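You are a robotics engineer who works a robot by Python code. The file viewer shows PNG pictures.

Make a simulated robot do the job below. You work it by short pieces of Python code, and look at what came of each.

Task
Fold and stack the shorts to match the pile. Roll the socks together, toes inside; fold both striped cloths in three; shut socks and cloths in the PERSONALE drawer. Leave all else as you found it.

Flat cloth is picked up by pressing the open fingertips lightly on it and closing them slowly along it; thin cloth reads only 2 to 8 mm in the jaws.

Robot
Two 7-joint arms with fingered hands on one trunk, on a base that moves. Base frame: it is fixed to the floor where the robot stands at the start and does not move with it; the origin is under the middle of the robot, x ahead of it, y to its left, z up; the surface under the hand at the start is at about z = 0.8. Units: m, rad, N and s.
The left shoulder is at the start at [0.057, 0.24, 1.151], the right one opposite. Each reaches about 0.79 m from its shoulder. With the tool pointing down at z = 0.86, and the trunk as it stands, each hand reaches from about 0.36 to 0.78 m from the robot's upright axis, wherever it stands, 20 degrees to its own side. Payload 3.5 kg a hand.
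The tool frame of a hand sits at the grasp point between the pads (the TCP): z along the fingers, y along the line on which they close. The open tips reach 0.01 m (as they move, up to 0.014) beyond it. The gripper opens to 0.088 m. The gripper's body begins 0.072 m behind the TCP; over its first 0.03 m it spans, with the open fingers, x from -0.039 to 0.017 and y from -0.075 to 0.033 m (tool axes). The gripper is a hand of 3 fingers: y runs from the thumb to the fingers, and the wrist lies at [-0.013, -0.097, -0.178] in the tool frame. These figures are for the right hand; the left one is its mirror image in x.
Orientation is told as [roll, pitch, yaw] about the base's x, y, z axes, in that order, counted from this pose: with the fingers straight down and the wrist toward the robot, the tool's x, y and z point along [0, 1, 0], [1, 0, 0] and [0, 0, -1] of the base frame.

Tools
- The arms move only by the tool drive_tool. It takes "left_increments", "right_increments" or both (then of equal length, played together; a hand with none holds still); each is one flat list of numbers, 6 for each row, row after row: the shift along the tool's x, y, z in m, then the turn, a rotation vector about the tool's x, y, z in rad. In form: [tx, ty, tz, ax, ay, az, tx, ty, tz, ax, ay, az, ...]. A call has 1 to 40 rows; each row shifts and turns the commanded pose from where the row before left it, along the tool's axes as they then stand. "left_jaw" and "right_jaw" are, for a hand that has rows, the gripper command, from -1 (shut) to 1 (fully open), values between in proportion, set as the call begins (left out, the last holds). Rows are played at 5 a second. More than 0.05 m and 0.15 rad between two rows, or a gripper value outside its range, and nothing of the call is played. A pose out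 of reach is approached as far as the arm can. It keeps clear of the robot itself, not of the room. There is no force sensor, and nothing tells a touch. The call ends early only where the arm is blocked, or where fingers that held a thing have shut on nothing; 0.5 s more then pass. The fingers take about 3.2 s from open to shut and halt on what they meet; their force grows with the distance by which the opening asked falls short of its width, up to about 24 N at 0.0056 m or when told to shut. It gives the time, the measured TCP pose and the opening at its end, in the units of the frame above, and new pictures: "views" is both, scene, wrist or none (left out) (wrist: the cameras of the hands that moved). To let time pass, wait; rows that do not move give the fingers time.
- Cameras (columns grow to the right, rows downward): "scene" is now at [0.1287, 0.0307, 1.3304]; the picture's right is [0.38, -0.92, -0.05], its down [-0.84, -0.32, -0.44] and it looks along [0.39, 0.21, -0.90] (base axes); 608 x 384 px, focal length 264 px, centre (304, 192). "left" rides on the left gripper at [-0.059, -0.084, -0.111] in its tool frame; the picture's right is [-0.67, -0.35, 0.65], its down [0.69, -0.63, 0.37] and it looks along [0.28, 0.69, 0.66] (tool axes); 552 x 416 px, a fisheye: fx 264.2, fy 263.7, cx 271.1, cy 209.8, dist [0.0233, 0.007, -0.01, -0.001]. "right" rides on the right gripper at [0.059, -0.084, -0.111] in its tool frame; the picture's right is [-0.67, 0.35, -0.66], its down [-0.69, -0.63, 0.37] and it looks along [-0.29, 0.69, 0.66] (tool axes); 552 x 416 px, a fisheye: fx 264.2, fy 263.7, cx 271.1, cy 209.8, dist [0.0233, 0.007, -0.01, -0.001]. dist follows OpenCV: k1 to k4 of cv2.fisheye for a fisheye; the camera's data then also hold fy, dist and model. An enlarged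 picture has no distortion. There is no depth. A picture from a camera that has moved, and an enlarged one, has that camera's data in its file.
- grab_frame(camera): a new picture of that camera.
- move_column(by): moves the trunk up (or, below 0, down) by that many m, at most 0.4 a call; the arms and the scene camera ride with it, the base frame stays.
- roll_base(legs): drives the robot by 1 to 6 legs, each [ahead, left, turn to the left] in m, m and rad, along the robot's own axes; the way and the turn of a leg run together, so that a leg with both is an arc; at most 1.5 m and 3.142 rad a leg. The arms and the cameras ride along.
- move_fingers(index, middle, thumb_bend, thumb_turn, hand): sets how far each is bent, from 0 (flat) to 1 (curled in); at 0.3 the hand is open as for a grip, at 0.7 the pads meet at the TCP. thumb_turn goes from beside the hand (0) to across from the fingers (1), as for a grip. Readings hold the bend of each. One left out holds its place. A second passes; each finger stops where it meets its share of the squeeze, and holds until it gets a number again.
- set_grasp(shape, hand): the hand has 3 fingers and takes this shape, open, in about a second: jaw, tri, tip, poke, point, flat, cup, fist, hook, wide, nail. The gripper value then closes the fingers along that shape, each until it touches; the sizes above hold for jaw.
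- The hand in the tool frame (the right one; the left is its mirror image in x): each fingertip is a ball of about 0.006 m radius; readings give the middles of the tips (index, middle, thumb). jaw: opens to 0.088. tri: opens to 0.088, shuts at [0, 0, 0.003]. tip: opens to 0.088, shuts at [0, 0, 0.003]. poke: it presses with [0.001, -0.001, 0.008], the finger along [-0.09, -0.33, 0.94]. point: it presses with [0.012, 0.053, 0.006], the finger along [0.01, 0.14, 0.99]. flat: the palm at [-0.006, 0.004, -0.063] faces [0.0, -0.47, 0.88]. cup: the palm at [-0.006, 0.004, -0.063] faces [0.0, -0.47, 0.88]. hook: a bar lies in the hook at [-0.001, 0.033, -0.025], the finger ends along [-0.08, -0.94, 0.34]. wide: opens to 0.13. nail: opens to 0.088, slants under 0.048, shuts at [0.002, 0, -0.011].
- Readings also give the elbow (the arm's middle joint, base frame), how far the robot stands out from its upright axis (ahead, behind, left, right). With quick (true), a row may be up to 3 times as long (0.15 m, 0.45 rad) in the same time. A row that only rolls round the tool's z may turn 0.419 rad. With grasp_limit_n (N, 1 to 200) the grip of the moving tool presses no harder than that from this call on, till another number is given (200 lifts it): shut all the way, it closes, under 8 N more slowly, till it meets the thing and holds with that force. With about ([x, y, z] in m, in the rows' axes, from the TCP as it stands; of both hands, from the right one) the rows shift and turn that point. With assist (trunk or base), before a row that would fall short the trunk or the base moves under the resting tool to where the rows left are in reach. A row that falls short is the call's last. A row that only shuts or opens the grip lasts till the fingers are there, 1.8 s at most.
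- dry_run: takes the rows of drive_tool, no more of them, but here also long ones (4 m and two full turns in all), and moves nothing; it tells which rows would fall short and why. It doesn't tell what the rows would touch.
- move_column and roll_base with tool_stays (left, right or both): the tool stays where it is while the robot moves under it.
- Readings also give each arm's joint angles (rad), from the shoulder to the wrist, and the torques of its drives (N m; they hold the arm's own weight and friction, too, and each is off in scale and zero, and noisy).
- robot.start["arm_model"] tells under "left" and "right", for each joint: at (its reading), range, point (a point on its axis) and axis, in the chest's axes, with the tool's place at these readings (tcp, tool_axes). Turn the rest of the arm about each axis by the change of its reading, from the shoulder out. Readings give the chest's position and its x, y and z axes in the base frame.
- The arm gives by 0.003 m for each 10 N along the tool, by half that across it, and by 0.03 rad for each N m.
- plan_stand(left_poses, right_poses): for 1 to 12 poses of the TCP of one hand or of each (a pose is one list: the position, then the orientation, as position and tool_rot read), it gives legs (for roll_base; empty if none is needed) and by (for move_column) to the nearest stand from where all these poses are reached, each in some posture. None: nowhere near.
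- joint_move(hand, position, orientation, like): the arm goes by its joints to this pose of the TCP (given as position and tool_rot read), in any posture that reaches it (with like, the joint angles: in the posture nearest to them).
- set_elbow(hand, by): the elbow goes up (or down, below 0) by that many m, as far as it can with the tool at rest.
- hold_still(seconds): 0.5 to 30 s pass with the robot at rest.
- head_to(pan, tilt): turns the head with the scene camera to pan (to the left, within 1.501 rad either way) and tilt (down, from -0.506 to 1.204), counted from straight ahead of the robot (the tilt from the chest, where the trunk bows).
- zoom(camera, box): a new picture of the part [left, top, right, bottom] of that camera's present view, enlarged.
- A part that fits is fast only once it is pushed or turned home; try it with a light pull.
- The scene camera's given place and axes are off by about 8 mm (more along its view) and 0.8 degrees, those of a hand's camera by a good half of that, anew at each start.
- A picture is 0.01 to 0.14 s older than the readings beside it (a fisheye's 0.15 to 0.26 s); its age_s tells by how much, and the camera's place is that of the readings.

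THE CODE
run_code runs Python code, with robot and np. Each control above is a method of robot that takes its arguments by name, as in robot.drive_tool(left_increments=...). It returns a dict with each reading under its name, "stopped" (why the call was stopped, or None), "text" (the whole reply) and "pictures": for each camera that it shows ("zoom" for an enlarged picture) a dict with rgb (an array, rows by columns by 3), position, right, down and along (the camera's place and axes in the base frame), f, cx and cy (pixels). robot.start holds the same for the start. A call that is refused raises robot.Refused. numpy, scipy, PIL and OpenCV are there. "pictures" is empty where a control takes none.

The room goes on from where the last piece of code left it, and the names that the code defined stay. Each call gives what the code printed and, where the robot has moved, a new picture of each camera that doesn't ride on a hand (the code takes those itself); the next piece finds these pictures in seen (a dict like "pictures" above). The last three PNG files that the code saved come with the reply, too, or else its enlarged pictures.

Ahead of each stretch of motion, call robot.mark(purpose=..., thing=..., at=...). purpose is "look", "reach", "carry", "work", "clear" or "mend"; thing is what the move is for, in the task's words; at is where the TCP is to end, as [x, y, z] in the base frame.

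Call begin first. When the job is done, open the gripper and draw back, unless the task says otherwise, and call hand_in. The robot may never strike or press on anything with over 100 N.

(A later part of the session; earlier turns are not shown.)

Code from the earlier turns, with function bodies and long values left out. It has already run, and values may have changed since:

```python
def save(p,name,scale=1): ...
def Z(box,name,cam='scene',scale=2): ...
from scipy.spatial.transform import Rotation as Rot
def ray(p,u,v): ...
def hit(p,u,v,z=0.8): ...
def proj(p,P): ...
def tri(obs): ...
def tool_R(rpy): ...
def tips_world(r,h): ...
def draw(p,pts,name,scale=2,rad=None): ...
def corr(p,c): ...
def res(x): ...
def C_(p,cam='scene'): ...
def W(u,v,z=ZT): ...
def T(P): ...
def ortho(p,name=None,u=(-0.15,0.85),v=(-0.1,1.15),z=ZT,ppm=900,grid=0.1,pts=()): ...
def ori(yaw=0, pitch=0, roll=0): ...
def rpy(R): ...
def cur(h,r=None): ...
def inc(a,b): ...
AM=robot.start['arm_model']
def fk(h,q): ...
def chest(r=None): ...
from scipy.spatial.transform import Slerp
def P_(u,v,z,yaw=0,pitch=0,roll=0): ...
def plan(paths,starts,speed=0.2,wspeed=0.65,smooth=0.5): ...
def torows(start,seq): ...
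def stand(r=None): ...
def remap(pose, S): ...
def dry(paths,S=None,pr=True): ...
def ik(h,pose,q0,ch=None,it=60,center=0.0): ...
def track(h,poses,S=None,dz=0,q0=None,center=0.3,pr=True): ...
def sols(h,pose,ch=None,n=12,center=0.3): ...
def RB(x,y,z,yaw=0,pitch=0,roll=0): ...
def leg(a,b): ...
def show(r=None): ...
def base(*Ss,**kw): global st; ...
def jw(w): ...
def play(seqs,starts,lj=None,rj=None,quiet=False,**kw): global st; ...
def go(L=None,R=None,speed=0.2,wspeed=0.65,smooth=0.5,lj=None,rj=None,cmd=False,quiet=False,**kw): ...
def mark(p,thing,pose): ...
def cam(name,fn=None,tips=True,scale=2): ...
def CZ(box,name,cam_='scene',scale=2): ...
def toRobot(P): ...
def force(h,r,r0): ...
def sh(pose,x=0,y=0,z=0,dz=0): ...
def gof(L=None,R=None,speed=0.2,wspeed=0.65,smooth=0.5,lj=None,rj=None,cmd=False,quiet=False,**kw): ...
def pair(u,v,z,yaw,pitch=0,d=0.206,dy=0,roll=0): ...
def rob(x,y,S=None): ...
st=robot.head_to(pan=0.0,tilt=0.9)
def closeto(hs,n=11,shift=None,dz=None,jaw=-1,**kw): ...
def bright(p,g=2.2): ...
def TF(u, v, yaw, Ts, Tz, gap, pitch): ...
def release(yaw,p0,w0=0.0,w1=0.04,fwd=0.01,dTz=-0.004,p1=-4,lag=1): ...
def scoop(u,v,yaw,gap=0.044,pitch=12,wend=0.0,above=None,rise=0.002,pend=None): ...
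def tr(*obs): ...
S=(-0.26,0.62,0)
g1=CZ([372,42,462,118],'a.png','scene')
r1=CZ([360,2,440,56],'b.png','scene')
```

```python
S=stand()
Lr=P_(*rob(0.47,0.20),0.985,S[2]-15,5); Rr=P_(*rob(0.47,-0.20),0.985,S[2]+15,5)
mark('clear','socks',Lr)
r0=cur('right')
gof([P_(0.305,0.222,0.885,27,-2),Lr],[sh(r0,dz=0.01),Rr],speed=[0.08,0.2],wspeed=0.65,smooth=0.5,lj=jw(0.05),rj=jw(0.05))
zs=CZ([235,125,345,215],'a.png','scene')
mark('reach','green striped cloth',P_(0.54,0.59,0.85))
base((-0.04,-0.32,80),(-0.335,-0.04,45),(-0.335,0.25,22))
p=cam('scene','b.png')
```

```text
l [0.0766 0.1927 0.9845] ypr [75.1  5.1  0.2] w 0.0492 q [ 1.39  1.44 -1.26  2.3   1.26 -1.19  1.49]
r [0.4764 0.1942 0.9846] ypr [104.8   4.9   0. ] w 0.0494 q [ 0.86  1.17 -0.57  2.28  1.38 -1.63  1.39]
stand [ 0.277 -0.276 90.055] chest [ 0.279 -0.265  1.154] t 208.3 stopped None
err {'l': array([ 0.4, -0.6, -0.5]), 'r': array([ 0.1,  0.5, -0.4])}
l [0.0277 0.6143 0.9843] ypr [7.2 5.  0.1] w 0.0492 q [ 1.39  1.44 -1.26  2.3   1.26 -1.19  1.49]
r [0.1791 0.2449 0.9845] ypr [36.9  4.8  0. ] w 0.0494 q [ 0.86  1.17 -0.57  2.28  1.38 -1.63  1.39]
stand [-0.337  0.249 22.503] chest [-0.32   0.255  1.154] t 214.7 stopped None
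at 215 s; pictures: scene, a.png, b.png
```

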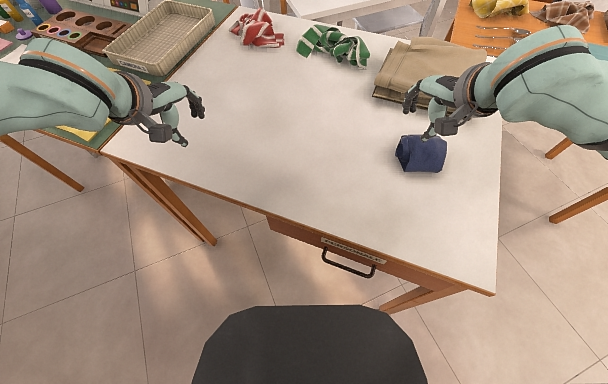

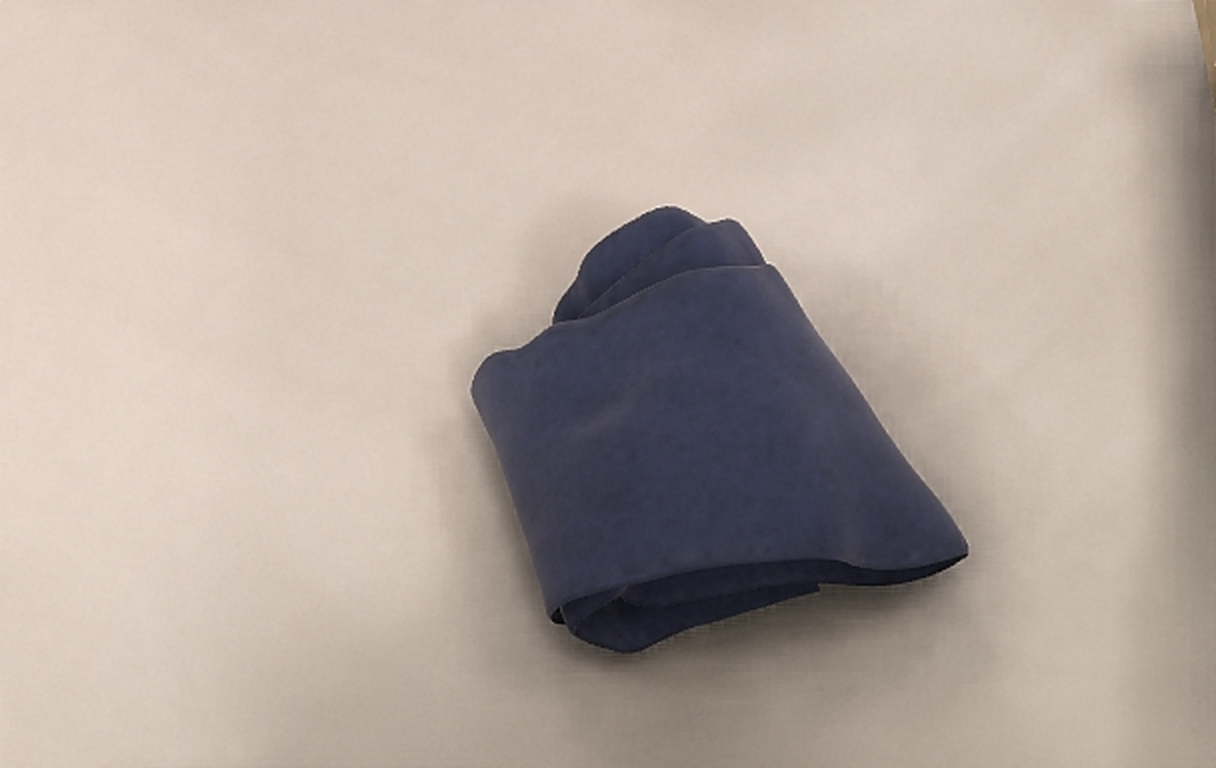

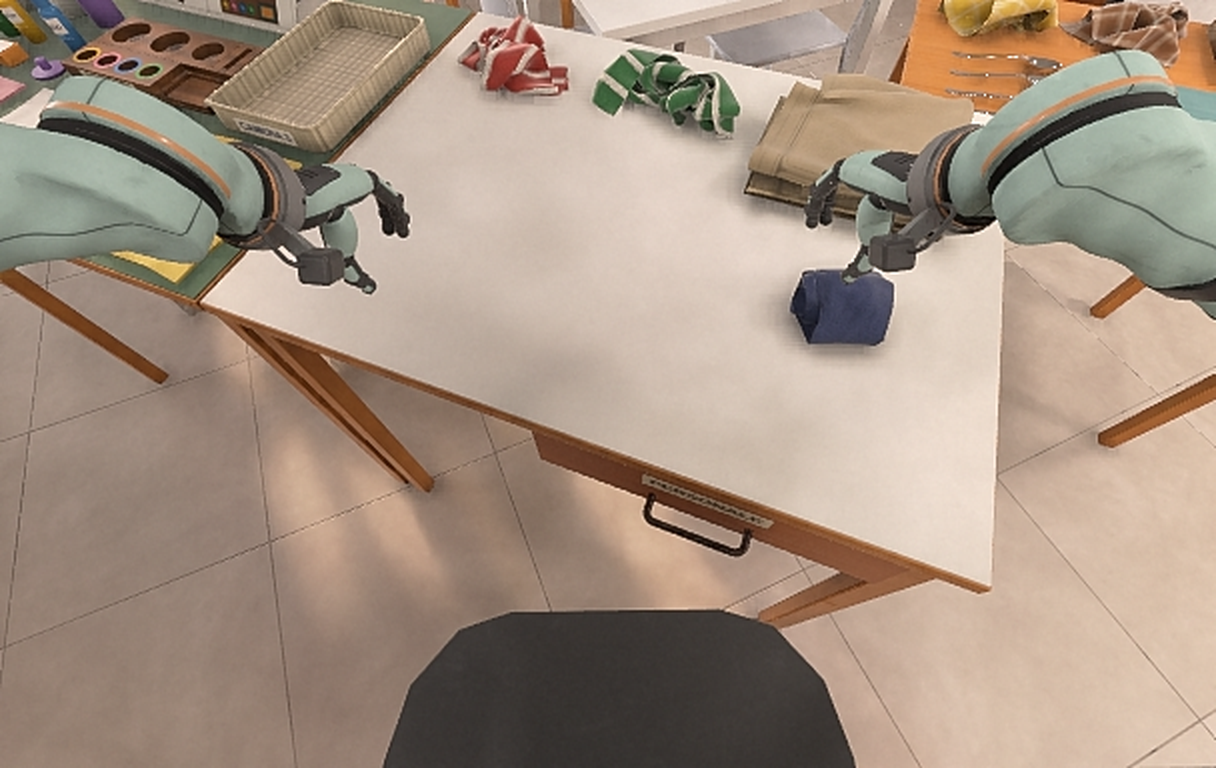

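```python
g2=CZ([290,15,380,75],'a.png','scene')
r2=CZ([218,3,298,55],'b.png','scene')
d2=CZ([255,195,485,320],'c.png','scene')
```

```text
at 215 s; pictures: a.png, b.png, c.png
```

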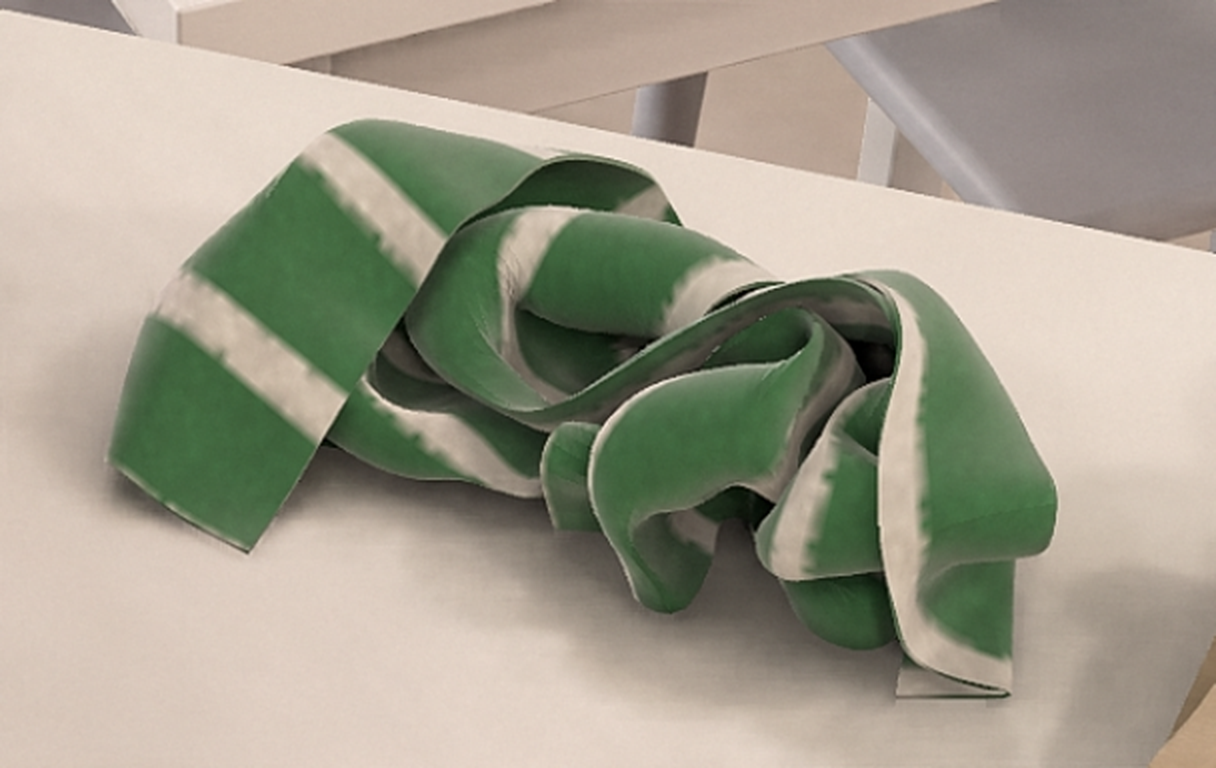

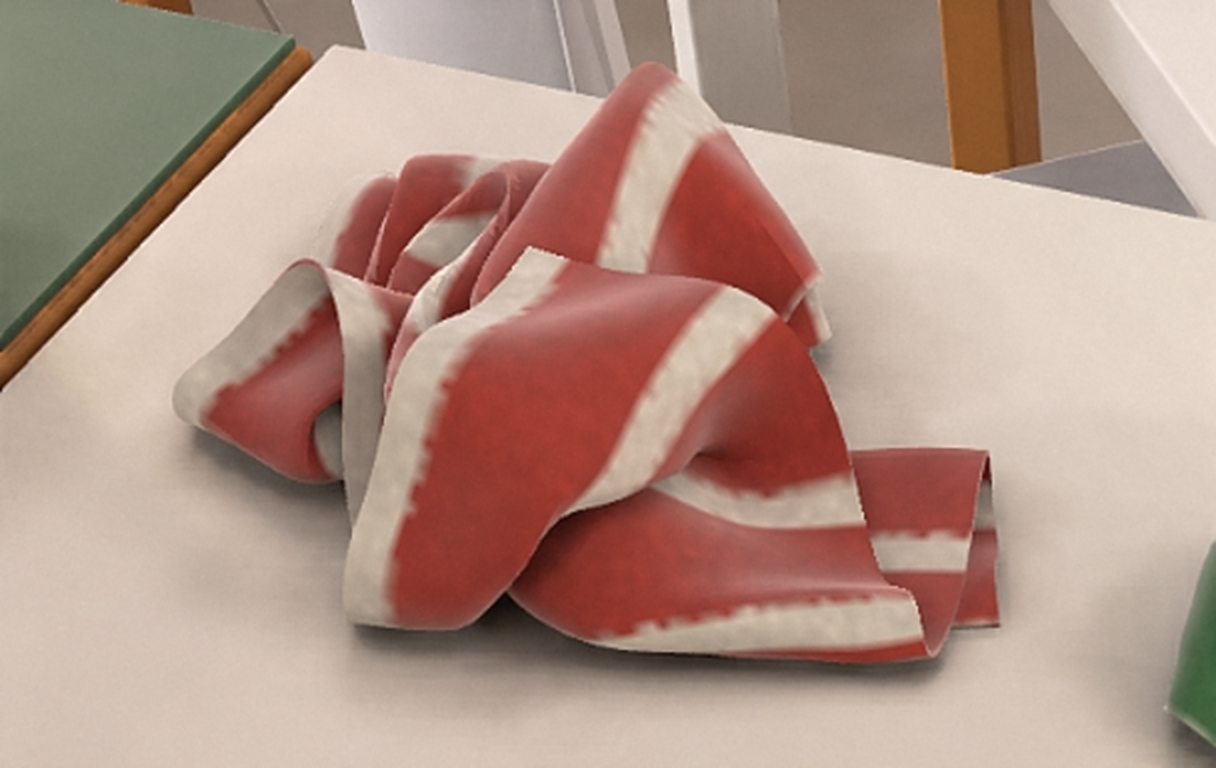

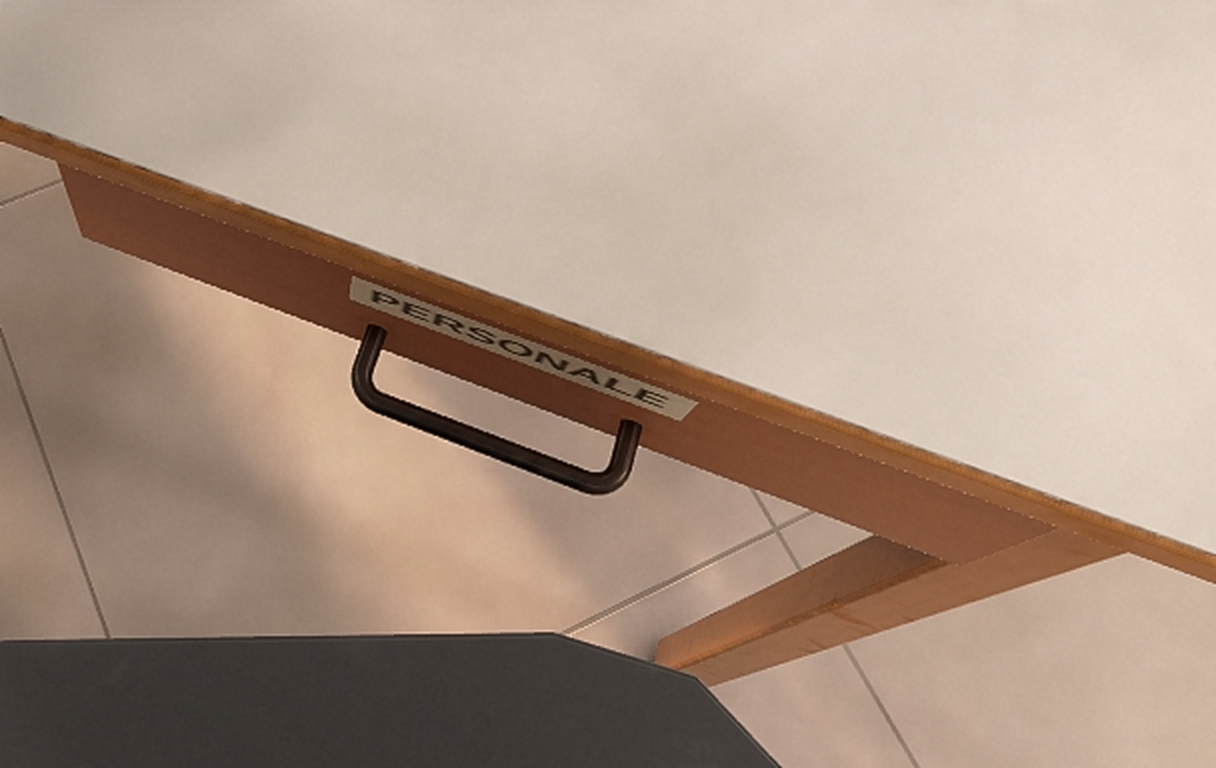

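```python
for n,a_,b_ in [('C',(303,280),(248,552)),('flap end',(318,172),(108,462)),('s1a',(418,258),(318,447)),('s1b',(455,242),(350,395)),('s2a',(572,210),(420,287)),('s2b',(610,192),(450,240)),('A',(465,737),(1010,694)),('Atip',(410,670),(896,697))]:
    print(n,tr((g1,*a_),(g2,*b_)))
for n,a_,b_ in [("A'",(570,175),(528,247)),('s0b',(580,203),(568,262)),("D'",(520,692),(1000,627)),('s1a',(625,292),(728,286)),('s1b',(631,343),(778,317)),('s2a',(588,512),(852,475)),('s2b',(553,556),(866,526)),('s3a',(465,612),(905,588)),('peak',(830,130),(652,63)),('wl',(200,325),(348,618)),('wl2',(500,100),(305,260))]:
    print(n,tr((r1,*a_),(r2,*b_)))
```

```text
C (array([0.537, 0.593, 0.803]), array([0.0002, 0.0002]))
flap end (array([0.546, 0.634, 0.811]), array([0.0007, 0.0007]))
s1a (array([0.567, 0.585, 0.814]), array([0.0001, 0.0001]))
s1b (array([0.574, 0.58 , 0.824]), array([0.0005, 0.0005]))
s2a (array([0.602, 0.572, 0.839]), array([0.0003, 0.0003]))
s2b (array([0.609, 0.567, 0.848]), array([0.0003, 0.0003]))
A (array([0.549, 0.399, 0.803]), array([0.0002, 0.0002]))
Atip (array([0.539, 0.424, 0.803]), array([0., 0.]))
A' (array([0.593, 0.808, 0.854]), array([0.0003, 0.0003]))
s0b (array([0.595, 0.799, 0.852]), array([0., 0.]))
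D' (array([0.575, 0.688, 0.803]), array([0.0001, 0.0001]))
s1a (array([0.598, 0.76 , 0.852]), array([0., 0.]))
s1b (array([0.599, 0.749, 0.847]), array([0.0001, 0.0001]))
s2a (array([0.594, 0.732, 0.818]), array([0.0002, 0.0002]))
s2b (array([0.587, 0.726, 0.811]), array([0.0001, 0.0001]))
s3a (array([0.563, 0.705, 0.813]), array([0.0014, 0.0014]))
peak (array([0.649, 0.802, 0.866]), array([0.0012, 0.0012]))
wl (array([0.517, 0.824, 0.811]), array([0.0015, 0.0015]))
wl2 (array([0.59 , 0.866, 0.842]), array([0.0004, 0.0004]))
at 215 s; pictures: none, as the robot has not moved
```

```python
for S in [(-0.255,0.49,-20),(-0.255,0.47,-25),(-0.255,0.45,-28)]:
  print(S)
  for yw,pt in [(0,3),(15,3),(30,3)]:
    ps=[remap(P_(0.2,0.55,0.98,-10,5),S),P_(0.54,0.6,0.86,yw,pt),P_(0.545,0.603,0.81,yw,pt)]
    t=dry({'left':[P_(0.35,0.6,0.93,-10,5),P_(0.54,0.6,0.86,yw,pt),P_(0.545,0.603,0.81,yw,pt)]},S,pr=False)
    print('  ',yw,pt,t[:150])
    track('left',[P_(0.545,0.603,0.81,yw,pt)],S)
print(AM['left']['range'],AM['right']['range'])
```

```text
(-0.255, 0.49, -20)
   0 3 every row is in reach
l [ 1.07  0.62 -0.55  0.63  0.83 -0.96  0.8 ] err 0.000 0.000 elbow [-0.02  0.41  1.03] wrist [0.18 0.61 0.98]
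   15 3 every row is in reach
l [ 1.12  0.55 -0.54  0.56  0.65 -1.08  1.17] err 0.000 0.000 elbow [-0.    0.4   1.04] wrist [0.21 0.59 0.98]
   30 3 every row is in reach
l [ 1.29  0.43 -0.6   0.19  0.57 -1.06  1.41] err 0.002 0.003 elbow [0.05 0.38 1.07] wrist [0.23 0.59 0.98]
(-0.255, 0.47, -25)
   0 3 every row is in reach
l [ 0.9   0.81 -0.51  0.85  0.9  -1.02  0.88] err 0.000 0.000 elbow [-0.1   0.43  1.02] wrist [0.11 0.63 0.98]
   15 3 every row is in reach
l [ 0.92  0.73 -0.45  0.82  0.71 -1.19  1.23] err 0.000 0.000 elbow [-0.07  0.42  1.02] wrist [0.13 0.62 0.98]
   30 3 every row is in reach
l [ 0.99  0.62 -0.35  0.7   0.54 -1.35  1.49] err 0.000 0.000 elbow [-0.04  0.41  1.02] wrist [0.16 0.62 0.98]
(-0.255, 0.45, -28)
   0 3 every row is in reach
l [ 0.8   0.93 -0.5   0.94  0.96 -1.    0.9 ] err 0.000 0.000 elbow [-0.14  0.44  1.03] wrist [0.05 0.65 0.98]
   15 3 every row is in reach
l [ 0.81  0.85 -0.42  0.93  0.77 -1.21  1.24] err 0.000 0.000 elbow [-0.12  0.43  1.02] wrist [0.08 0.64 0.98]
   30 3 every row is in reach
l [ 0.86  0.72 -0.28  0.84  0.59 -1.4   1.49] err 0.000 0.000 elbow [-0.09  0.42  1.01] wrist [0.1  0.63 0.98]
[[-1.15192, 2.96706], [-0.40143, 2.56563], [-2.56563, 2.56563], [0.03491, 2.51327], [-2.86234, 2.86234], [-2.86234, 2.86234], [-3.00197, 3.00197]] [[-1.15192, 2.96706], [-0.40143, 2.56563], [-2.56563, 2.56563], [0.03491, 2.51327], [-2.86234, 2.86234], [-2.86234, 2.86234], [-3.00197, 3.00197]]
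at 215 s; pictures: scene
```

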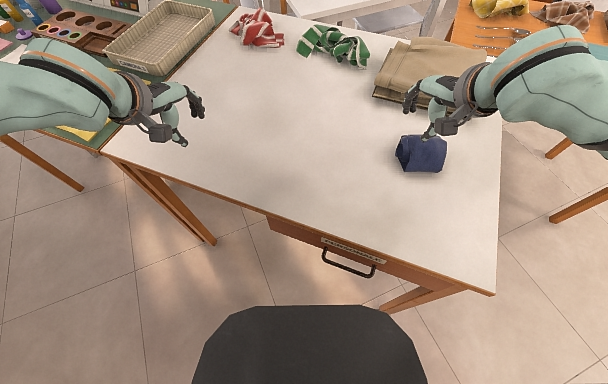

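```python
mark('reach','green striped cloth',P_(0.545,0.603,0.85))
base((-0.30,0.40,-2),(-0.255,0.49,-21))
p=cam('scene','a.png')
q=proj(p,W(0.57,0.56,0.82)); print(q)
q=np.ravel(q)
g3=CZ([q[0]-50,q[1]-32,q[0]+50,q[1]+32],'b.png','scene')
```

```text
l [0.2637 0.5052 0.9848] ypr [-36.3   5.1   0.1] w 0.0492 q [ 1.39  1.44 -1.26  2.3   1.26 -1.19  1.49]
r [0.1192 0.1329 0.9847] ypr [-6.5  4.9  0. ] w 0.0494 q [ 0.86  1.17 -0.57  2.28  1.38 -1.63  1.39]
stand [ -0.247   0.488 -21.099] chest [-0.236  0.484  1.154] t 217.9 stopped None
[175.0114  98.8487]
at 218 s; pictures: scene, a.png, b.png
```

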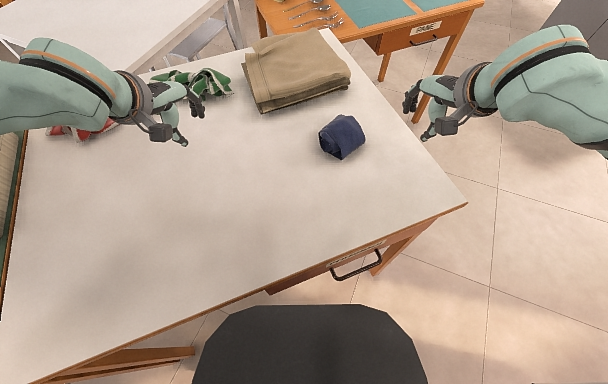

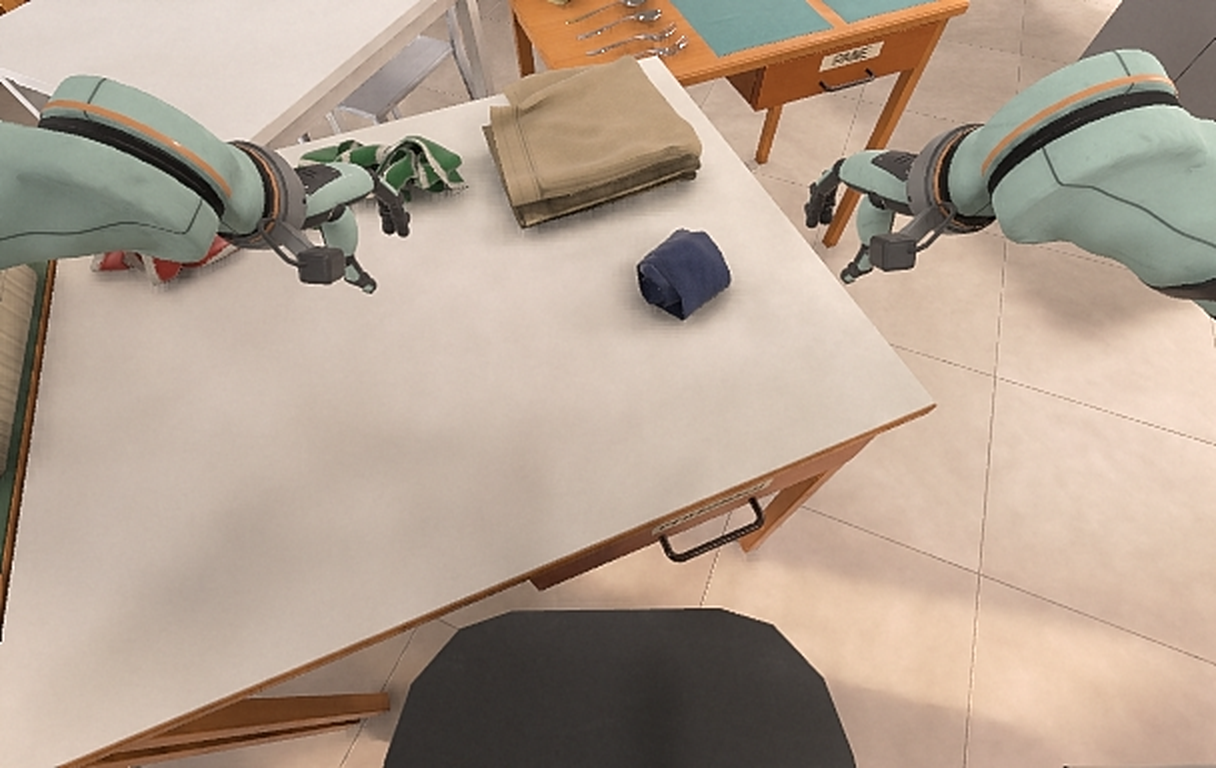

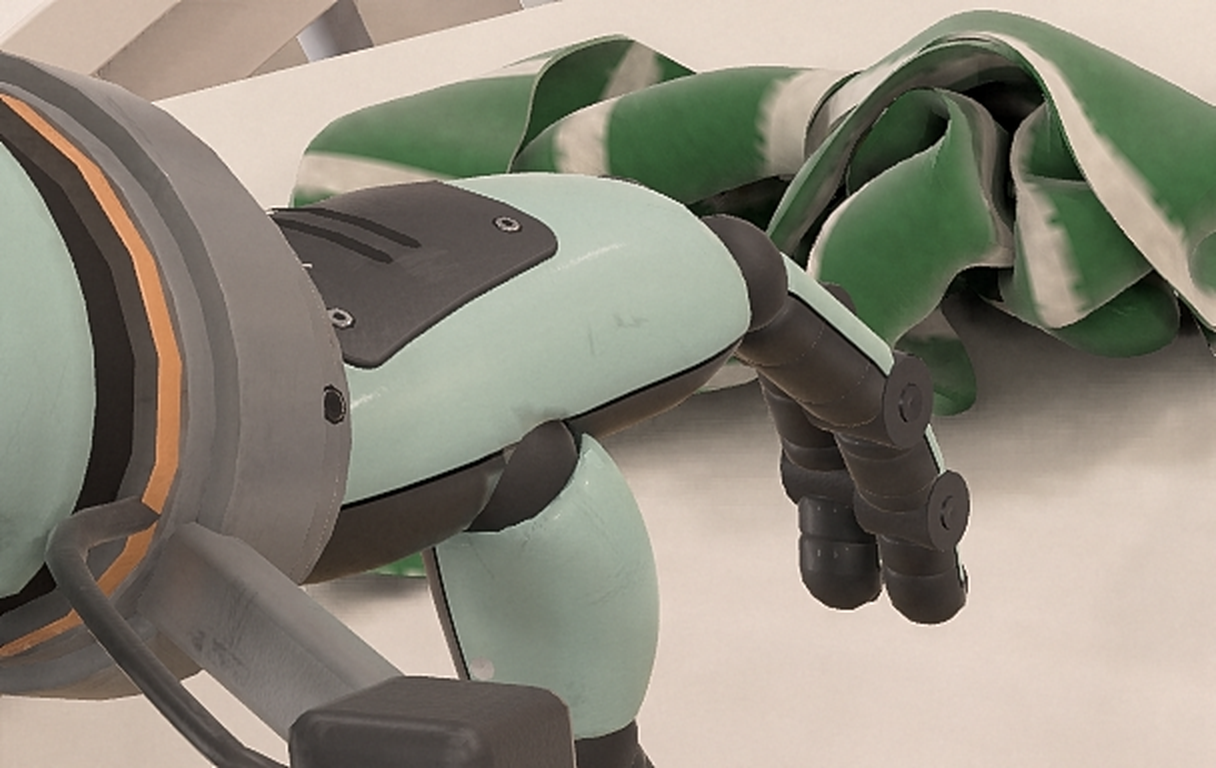

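```python
mark('reach','green striped cloth',P_(0.545,0.603,0.81))
gof([P_(0.42,0.57,0.92,-12,4),P_(0.530,0.604,0.858,0,3)],lj=jw(0.040),speed=[0.22,0.16],smooth=0.5)
pl=cam('left','a.png')
q=np.ravel(proj(pl,W(0.555,0.6,0.81))); print(q)
l1=CZ([q[0]-75,q[1]-75,q[0]+75,q[1]+75],'b.png','left')
p=cam('scene'); q=np.ravel(proj(p,W(0.56,0.58,0.82)))
g3=CZ([q[0]-45,q[1]-29,q[0]+45,q[1]+29],'c.png','scene')
```

```text
l [0.5293 0.6035 0.8588] ypr [0.  3.  0.1] w 0.0398 q [ 1.27  0.99 -1.32  1.05  1.23 -0.93  1.25]
r [0.1188 0.1325 0.9848] ypr [-6.5  4.9  0. ] w 0.0494 q [ 0.86  1.17 -0.57  2.28  1.38 -1.63  1.39]
stand [ -0.247   0.488 -21.099] chest [-0.236  0.483  1.154] t 221.2 stopped None
err {'l': array([-0.7, -0.5,  0.8])}
[314.3175 246.0307]
at 221 s; pictures: scene, a.png, b.png, c.png
```

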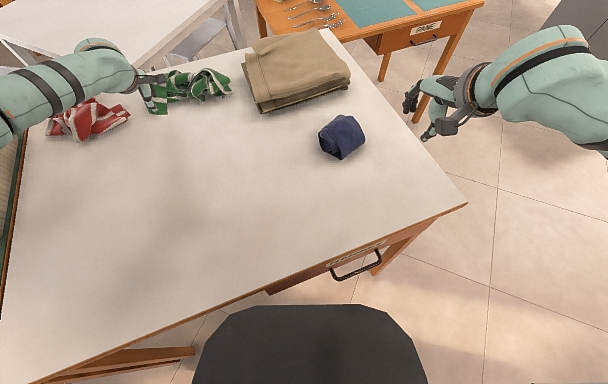

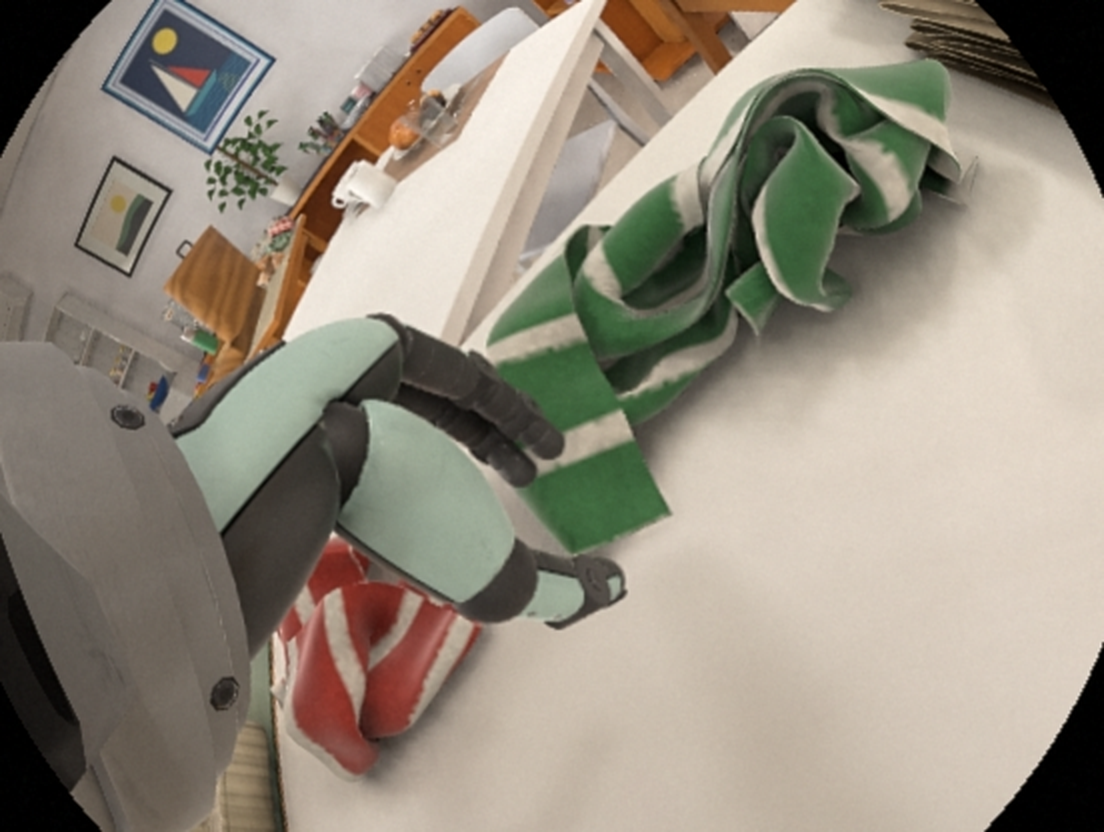

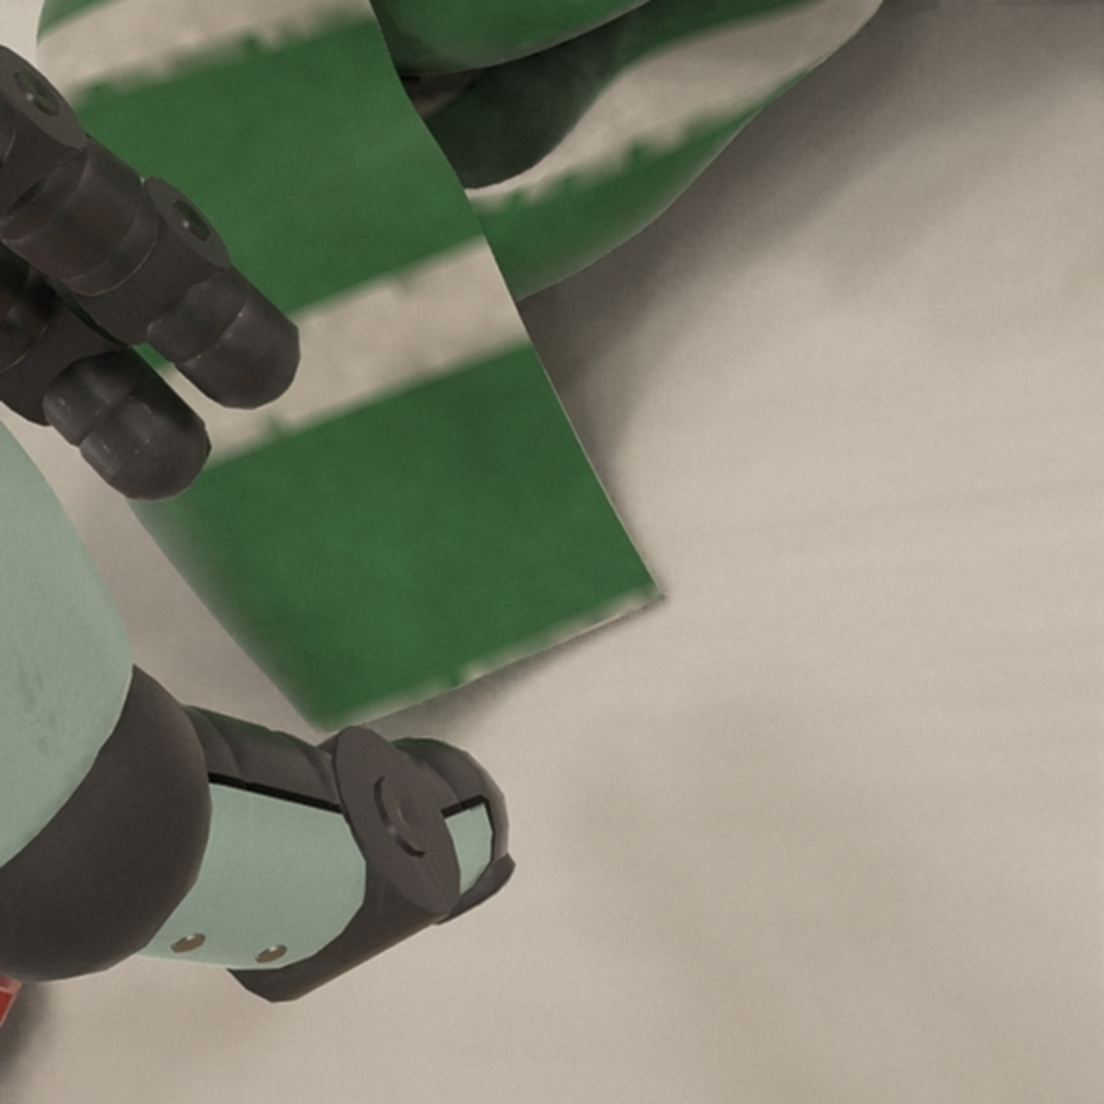

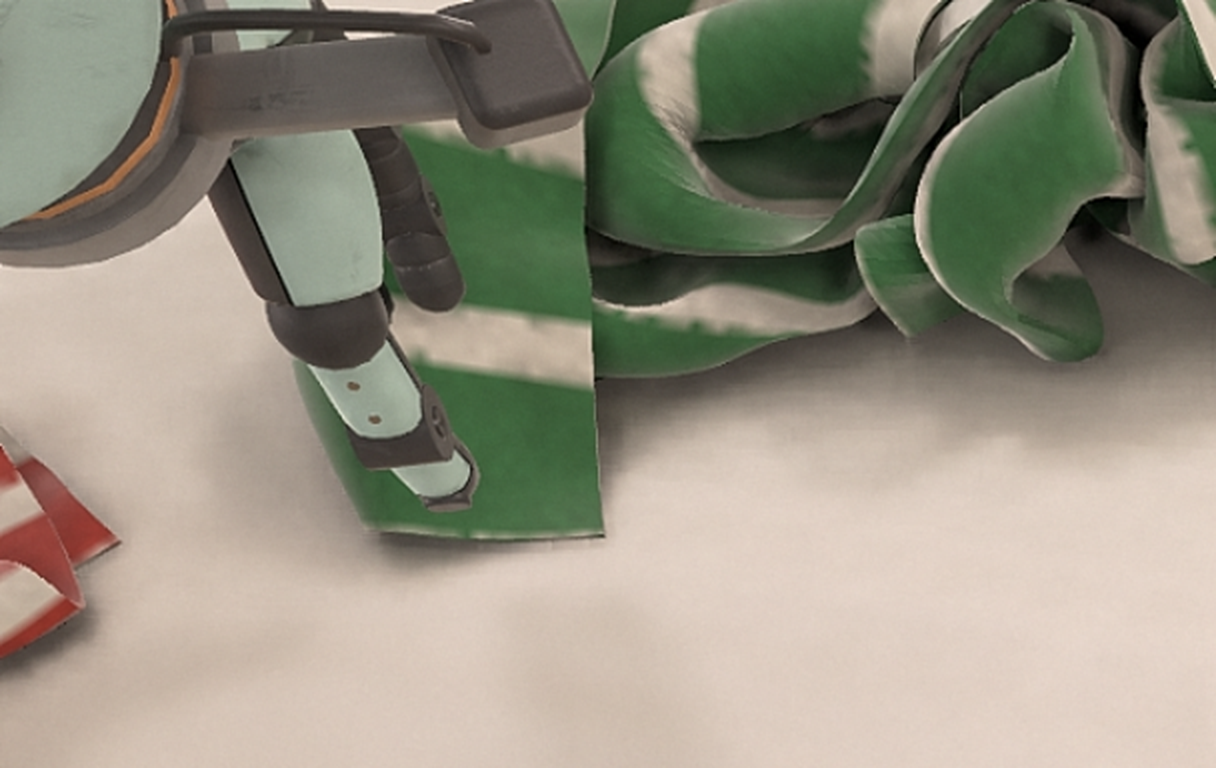

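```python
Cc=tr((l1,664,598),(g3,605,537)); print(Cc, tr((l1,325,730),(g3,372,530)), tr((l1,533,345),(g3,594,388)), T(hit(l1,664/2,598/2,0.803)).round(3), T(hit(l1,520/2,298/2,0.805)).round(3))
print(T(tips_world(st,'left')).round(3))
```

```text
(array([0.54 , 0.593, 0.799]), array([0.0003, 0.0003])) (array([0.552, 0.636, 0.807]), array([0., 0.])) (array([0.568, 0.585, 0.814]), array([0.0003, 0.0003])) [0.538 0.592 0.803] [0.583 0.585 0.805]
[[0.555 0.598 0.857]
 [0.556 0.612 0.857]
 [0.503 0.604 0.856]]
at 221 s; pictures: none, as the robot has not moved
```

```python
yw=-12; a=np.radians(yw); d=np.array([np.cos(a),np.sin(a)]); n=np.array([-d[1],d[0]])
gap=0.034
c=np.array([0.5385,0.592])+n*0.011+d*(-0.004+(gap+0.012)/2)
s0=st
mark('reach','green striped cloth',P_(*c,0.81))
gof([P_(*(c-d*0.004),0.835,yw,1),P_(*c,0.8095,yw,0)],lj=jw(gap),speed=[0.08,0.045],smooth=0.35)
print('F',force('left',st,s0).round(1))
mark('work','green striped cloth',P_(*c,0.81))
closeto(['left'],n=8,shift={'left':-0.016})
pl=cam('left','a.png')
l1=CZ([230,170,380,320],'b.png','left')
p=cam('scene'); q=np.ravel(proj(p,W(0.56,0.58,0.82)))
g3=CZ([q[0]-45,q[1]-29,q[0]+45,q[1]+29],'c.png','scene')
```

```text
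l [0.5601 0.5981 0.8125] ypr [-12.    0.6  -0.1] w 0.0326 q [ 1.28  0.64 -1.25  0.28  1.77 -0.71  0.22]
r [0.118  0.1319 0.9849] ypr [-6.7  4.9  0. ] w 0.0494 q [ 0.86  1.17 -0.57  2.28  1.38 -1.63  1.39]
stand [ -0.247   0.488 -21.099] chest [-0.238  0.483  1.155] t 223.3 stopped None
err {'l': array([ 0.7, -0.7,  3. ])}
F [1.4 1.  8. ]
l [0.5451 0.6019 0.8118] ypr [-12.1   0.2  -0.1] w 0.0 q [ 1.26  0.82 -1.36  0.65  1.61 -0.69  0.55]
r [0.1182 0.1322 0.9848] ypr [-6.5  4.9  0. ] w 0.0494 q [ 0.86  1.17 -0.57  2.28  1.39 -1.64  1.39]
stand [ -0.247   0.488 -21.099] chest [-0.236  0.483  1.154] t 225.3 stopped None
err {'l': array([ 1.4, -0.3,  2.3])}
at 225 s; pictures: scene, a.png, b.png, c.png
```

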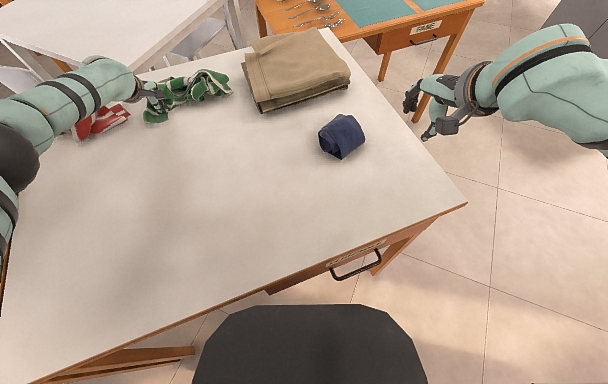

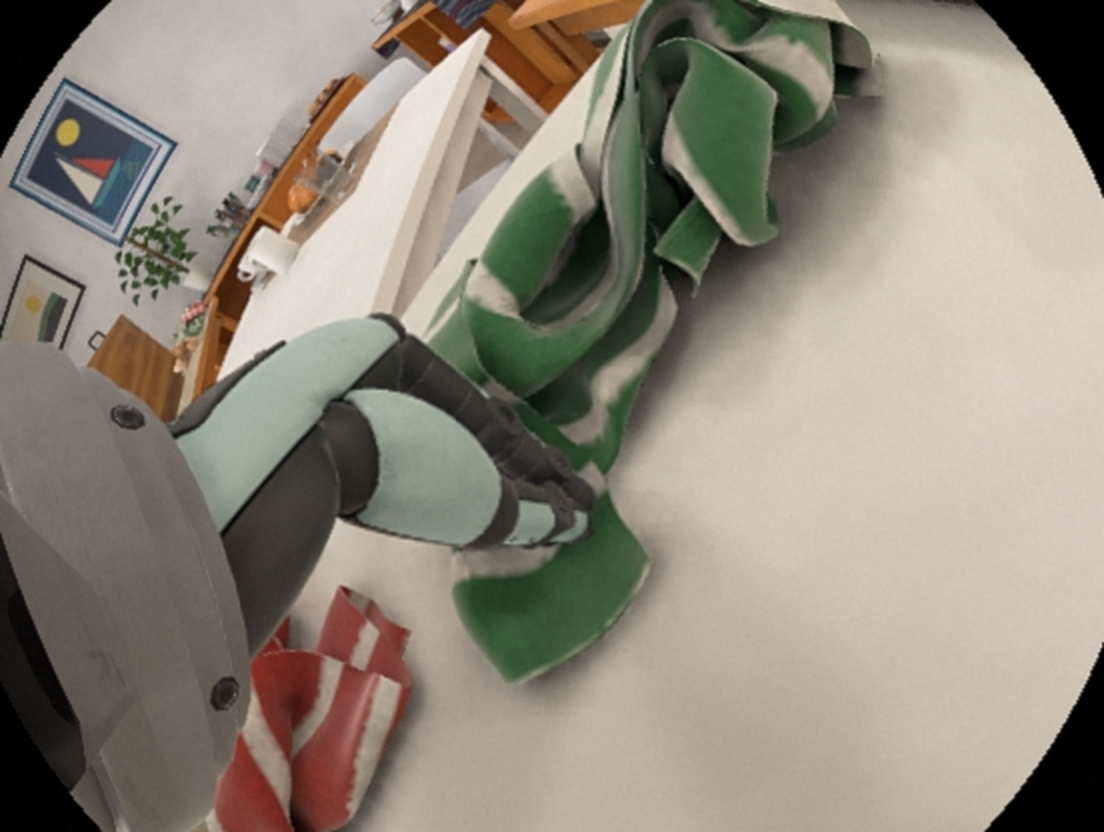

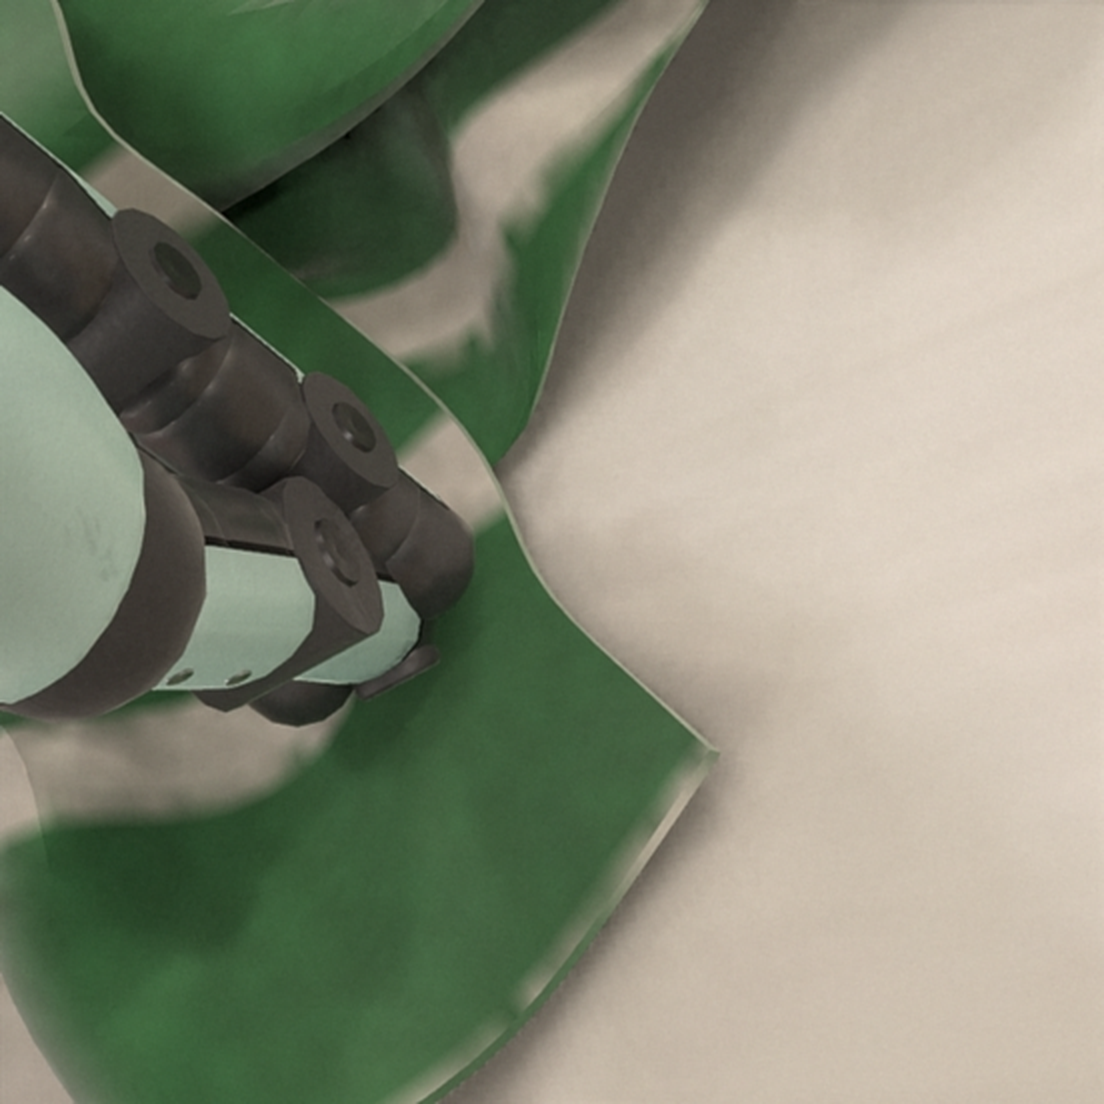

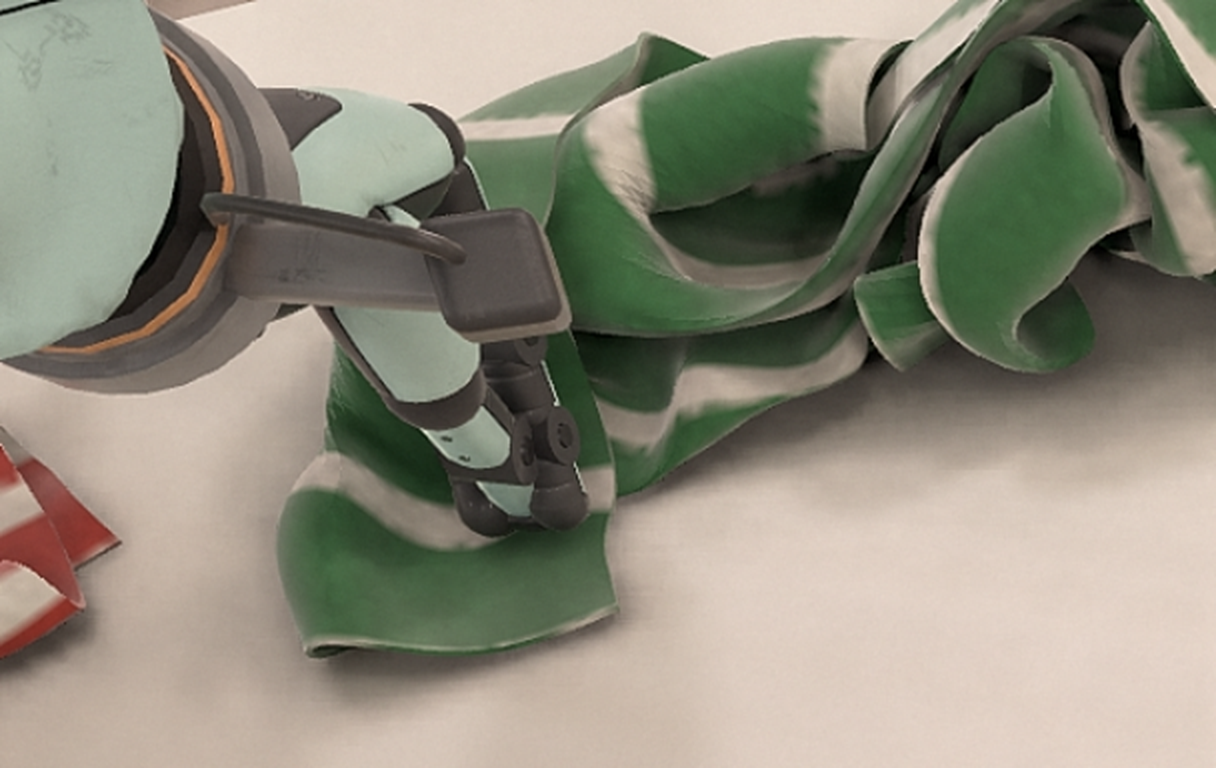

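```python
print('C',tr((l1,718,752),(g3,619,610)))
print('s1a',tr((l1,505,515),(g3,611,513)),'s1b',tr((l1,445,408),(g3,610,467)))
print('left end',tr((pl,515,682),(g3,305,648)))
print('D?',tr((pl,695,296),(g3,903,370)))
print(T(tips_world(st,'left')).round(3))
pr=cam('right','a.png'); q=np.ravel(proj(pr,W(0.53,0.6,0.81))); print(q)
r3=CZ([q[0]-30,q[1]-30,q[0]+30,q[1]+30],'b.png','right')
l2=CZ([220,240,340,360],'c.png','left')
```

```text
C (array([0.515, 0.592, 0.801]), array([0.0001, 0.0001]))
s1a (array([0.548, 0.591, 0.799]), array([0.0004, 0.0004])) s1b (array([0.56 , 0.588, 0.801]), array([0.0004, 0.0004]))
left end (array([0.523, 0.652, 0.806]), array([0.0006, 0.0006]))
D? (array([0.563, 0.525, 0.802]), array([0.0004, 0.0004]))
[[0.543 0.597 0.809]
 [0.547 0.611 0.809]
 [0.544 0.604 0.809]]
[101.7944  -6.4593]
Traceback (most recent call last):
  File "code100", line 7, in <module>
    r3=CZ([q[0]-30,q[1]-30,q[0]+30,q[1]+30],'b.png','right')
  File "code23", line 2, in CZ
    def CZ(box,name,cam_='scene',scale=2): return C_(Z(box,name,cam_,scale),cam_)
                                                     ~^^^^^^^^^^^^^^^^^^^^^
  File "code2", line 3, in Z
    r=robot.zoom(camera=cam,box=box); p=r['pictures']['zoom']; save(p,name,scale); return p
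Refused: -36.45927890706787 is not a number from 0 to 416
at 225 s; pictures: a.png
```

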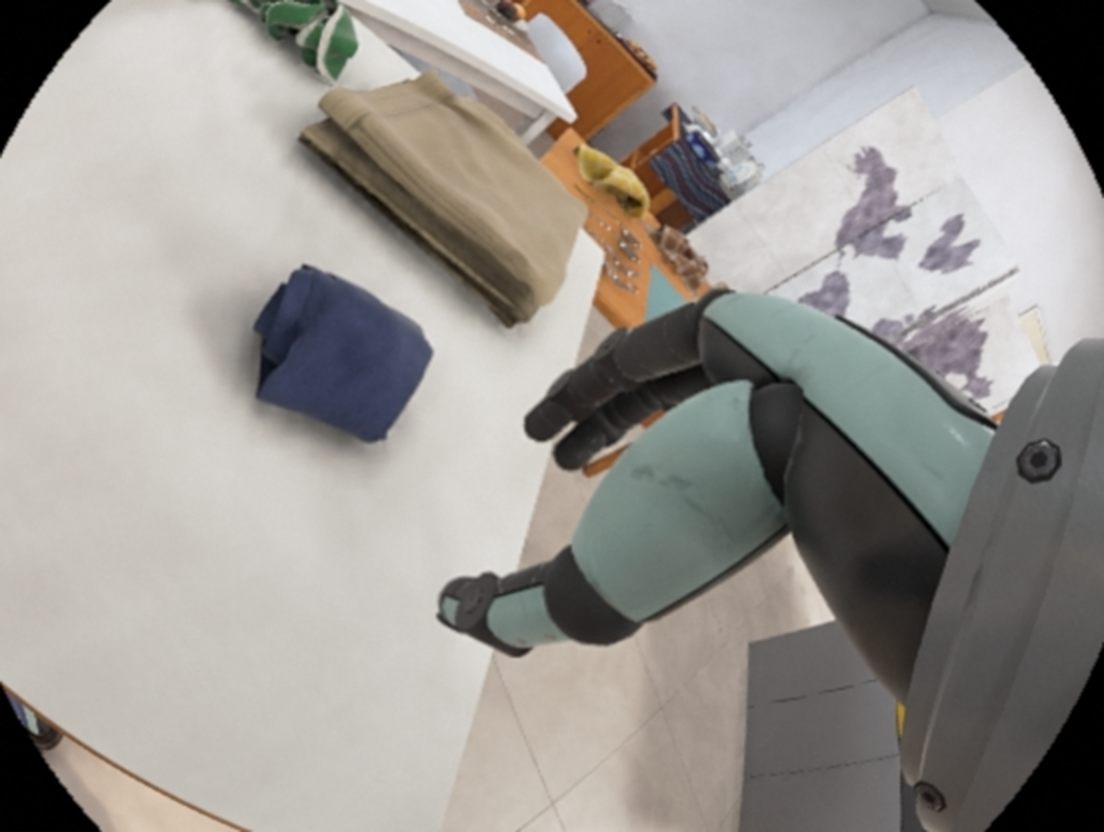

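```python
def FP(u,v,yaw,gap,pitch,zth):
    # pose from the fingers' middle (u,v) and the thumb tip middle's height
    R=ori(yaw,pitch); h=(gap+0.012)/2
    f=W(u,v,zth+2*h*np.sin(np.radians(pitch)))
    return (f-R@np.array([0,h,0.003]),R)
yw=-5; gap=0.036; fu,fv=0.566,0.5945
p0=FP(fu,fv,yw,gap,4,0.8052)
mark('mend','green striped cloth',p0)
a0=cur('left')
seq=[sh(a0,dz=0.008),sh(a0,dz=0.016)]+[ (a0[0]*(1-t)+(p0[0]+[0,0,0.004])*t+[0,0,0.016],Slerp([0,1],Rot.from_matrix([a0[1],p0[1]]))(t).as_matrix()) for t in (0.3,0.6,0.85,1.0)]+[sh(p0,dz=0.013),sh(p0,dz=0.006),sh(p0,dz=0.001),p0]
play({'left':seq},{'left':a0},lj=jw(gap))
print(T(tips_world(st,'left')).round(4))
l1=CZ([230,170,380,320],'b.png','left')
p=cam('scene'); q=np.ravel(proj(p,W(0.55,0.58,0.82)))
g3=CZ([q[0]-45,q[1]-29,q[0]+45,q[1]+29],'c.png','scene')
```

```text
l [0.5408 0.5966 0.8128] ypr [-5.   4.1 -0.1] w 0.0358 q [ 1.27  0.87 -1.46  0.82  1.3  -0.67  1.04]
r [0.1173 0.132  0.985 ] ypr [-6.7  5.  -0. ] w 0.0494 q [ 0.86  1.17 -0.57  2.28  1.38 -1.63  1.39]
stand [ -0.247   0.488 -21.099] chest [-0.238  0.483  1.154] t 227.8 stopped None
err {'l': array([-1.1, -0. ,  2.9])}
[[0.5641 0.5893 0.8101]
 [0.5656 0.6035 0.8117]
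 [0.5169 0.5982 0.8088]]
at 228 s; pictures: scene, b.png, c.png
```

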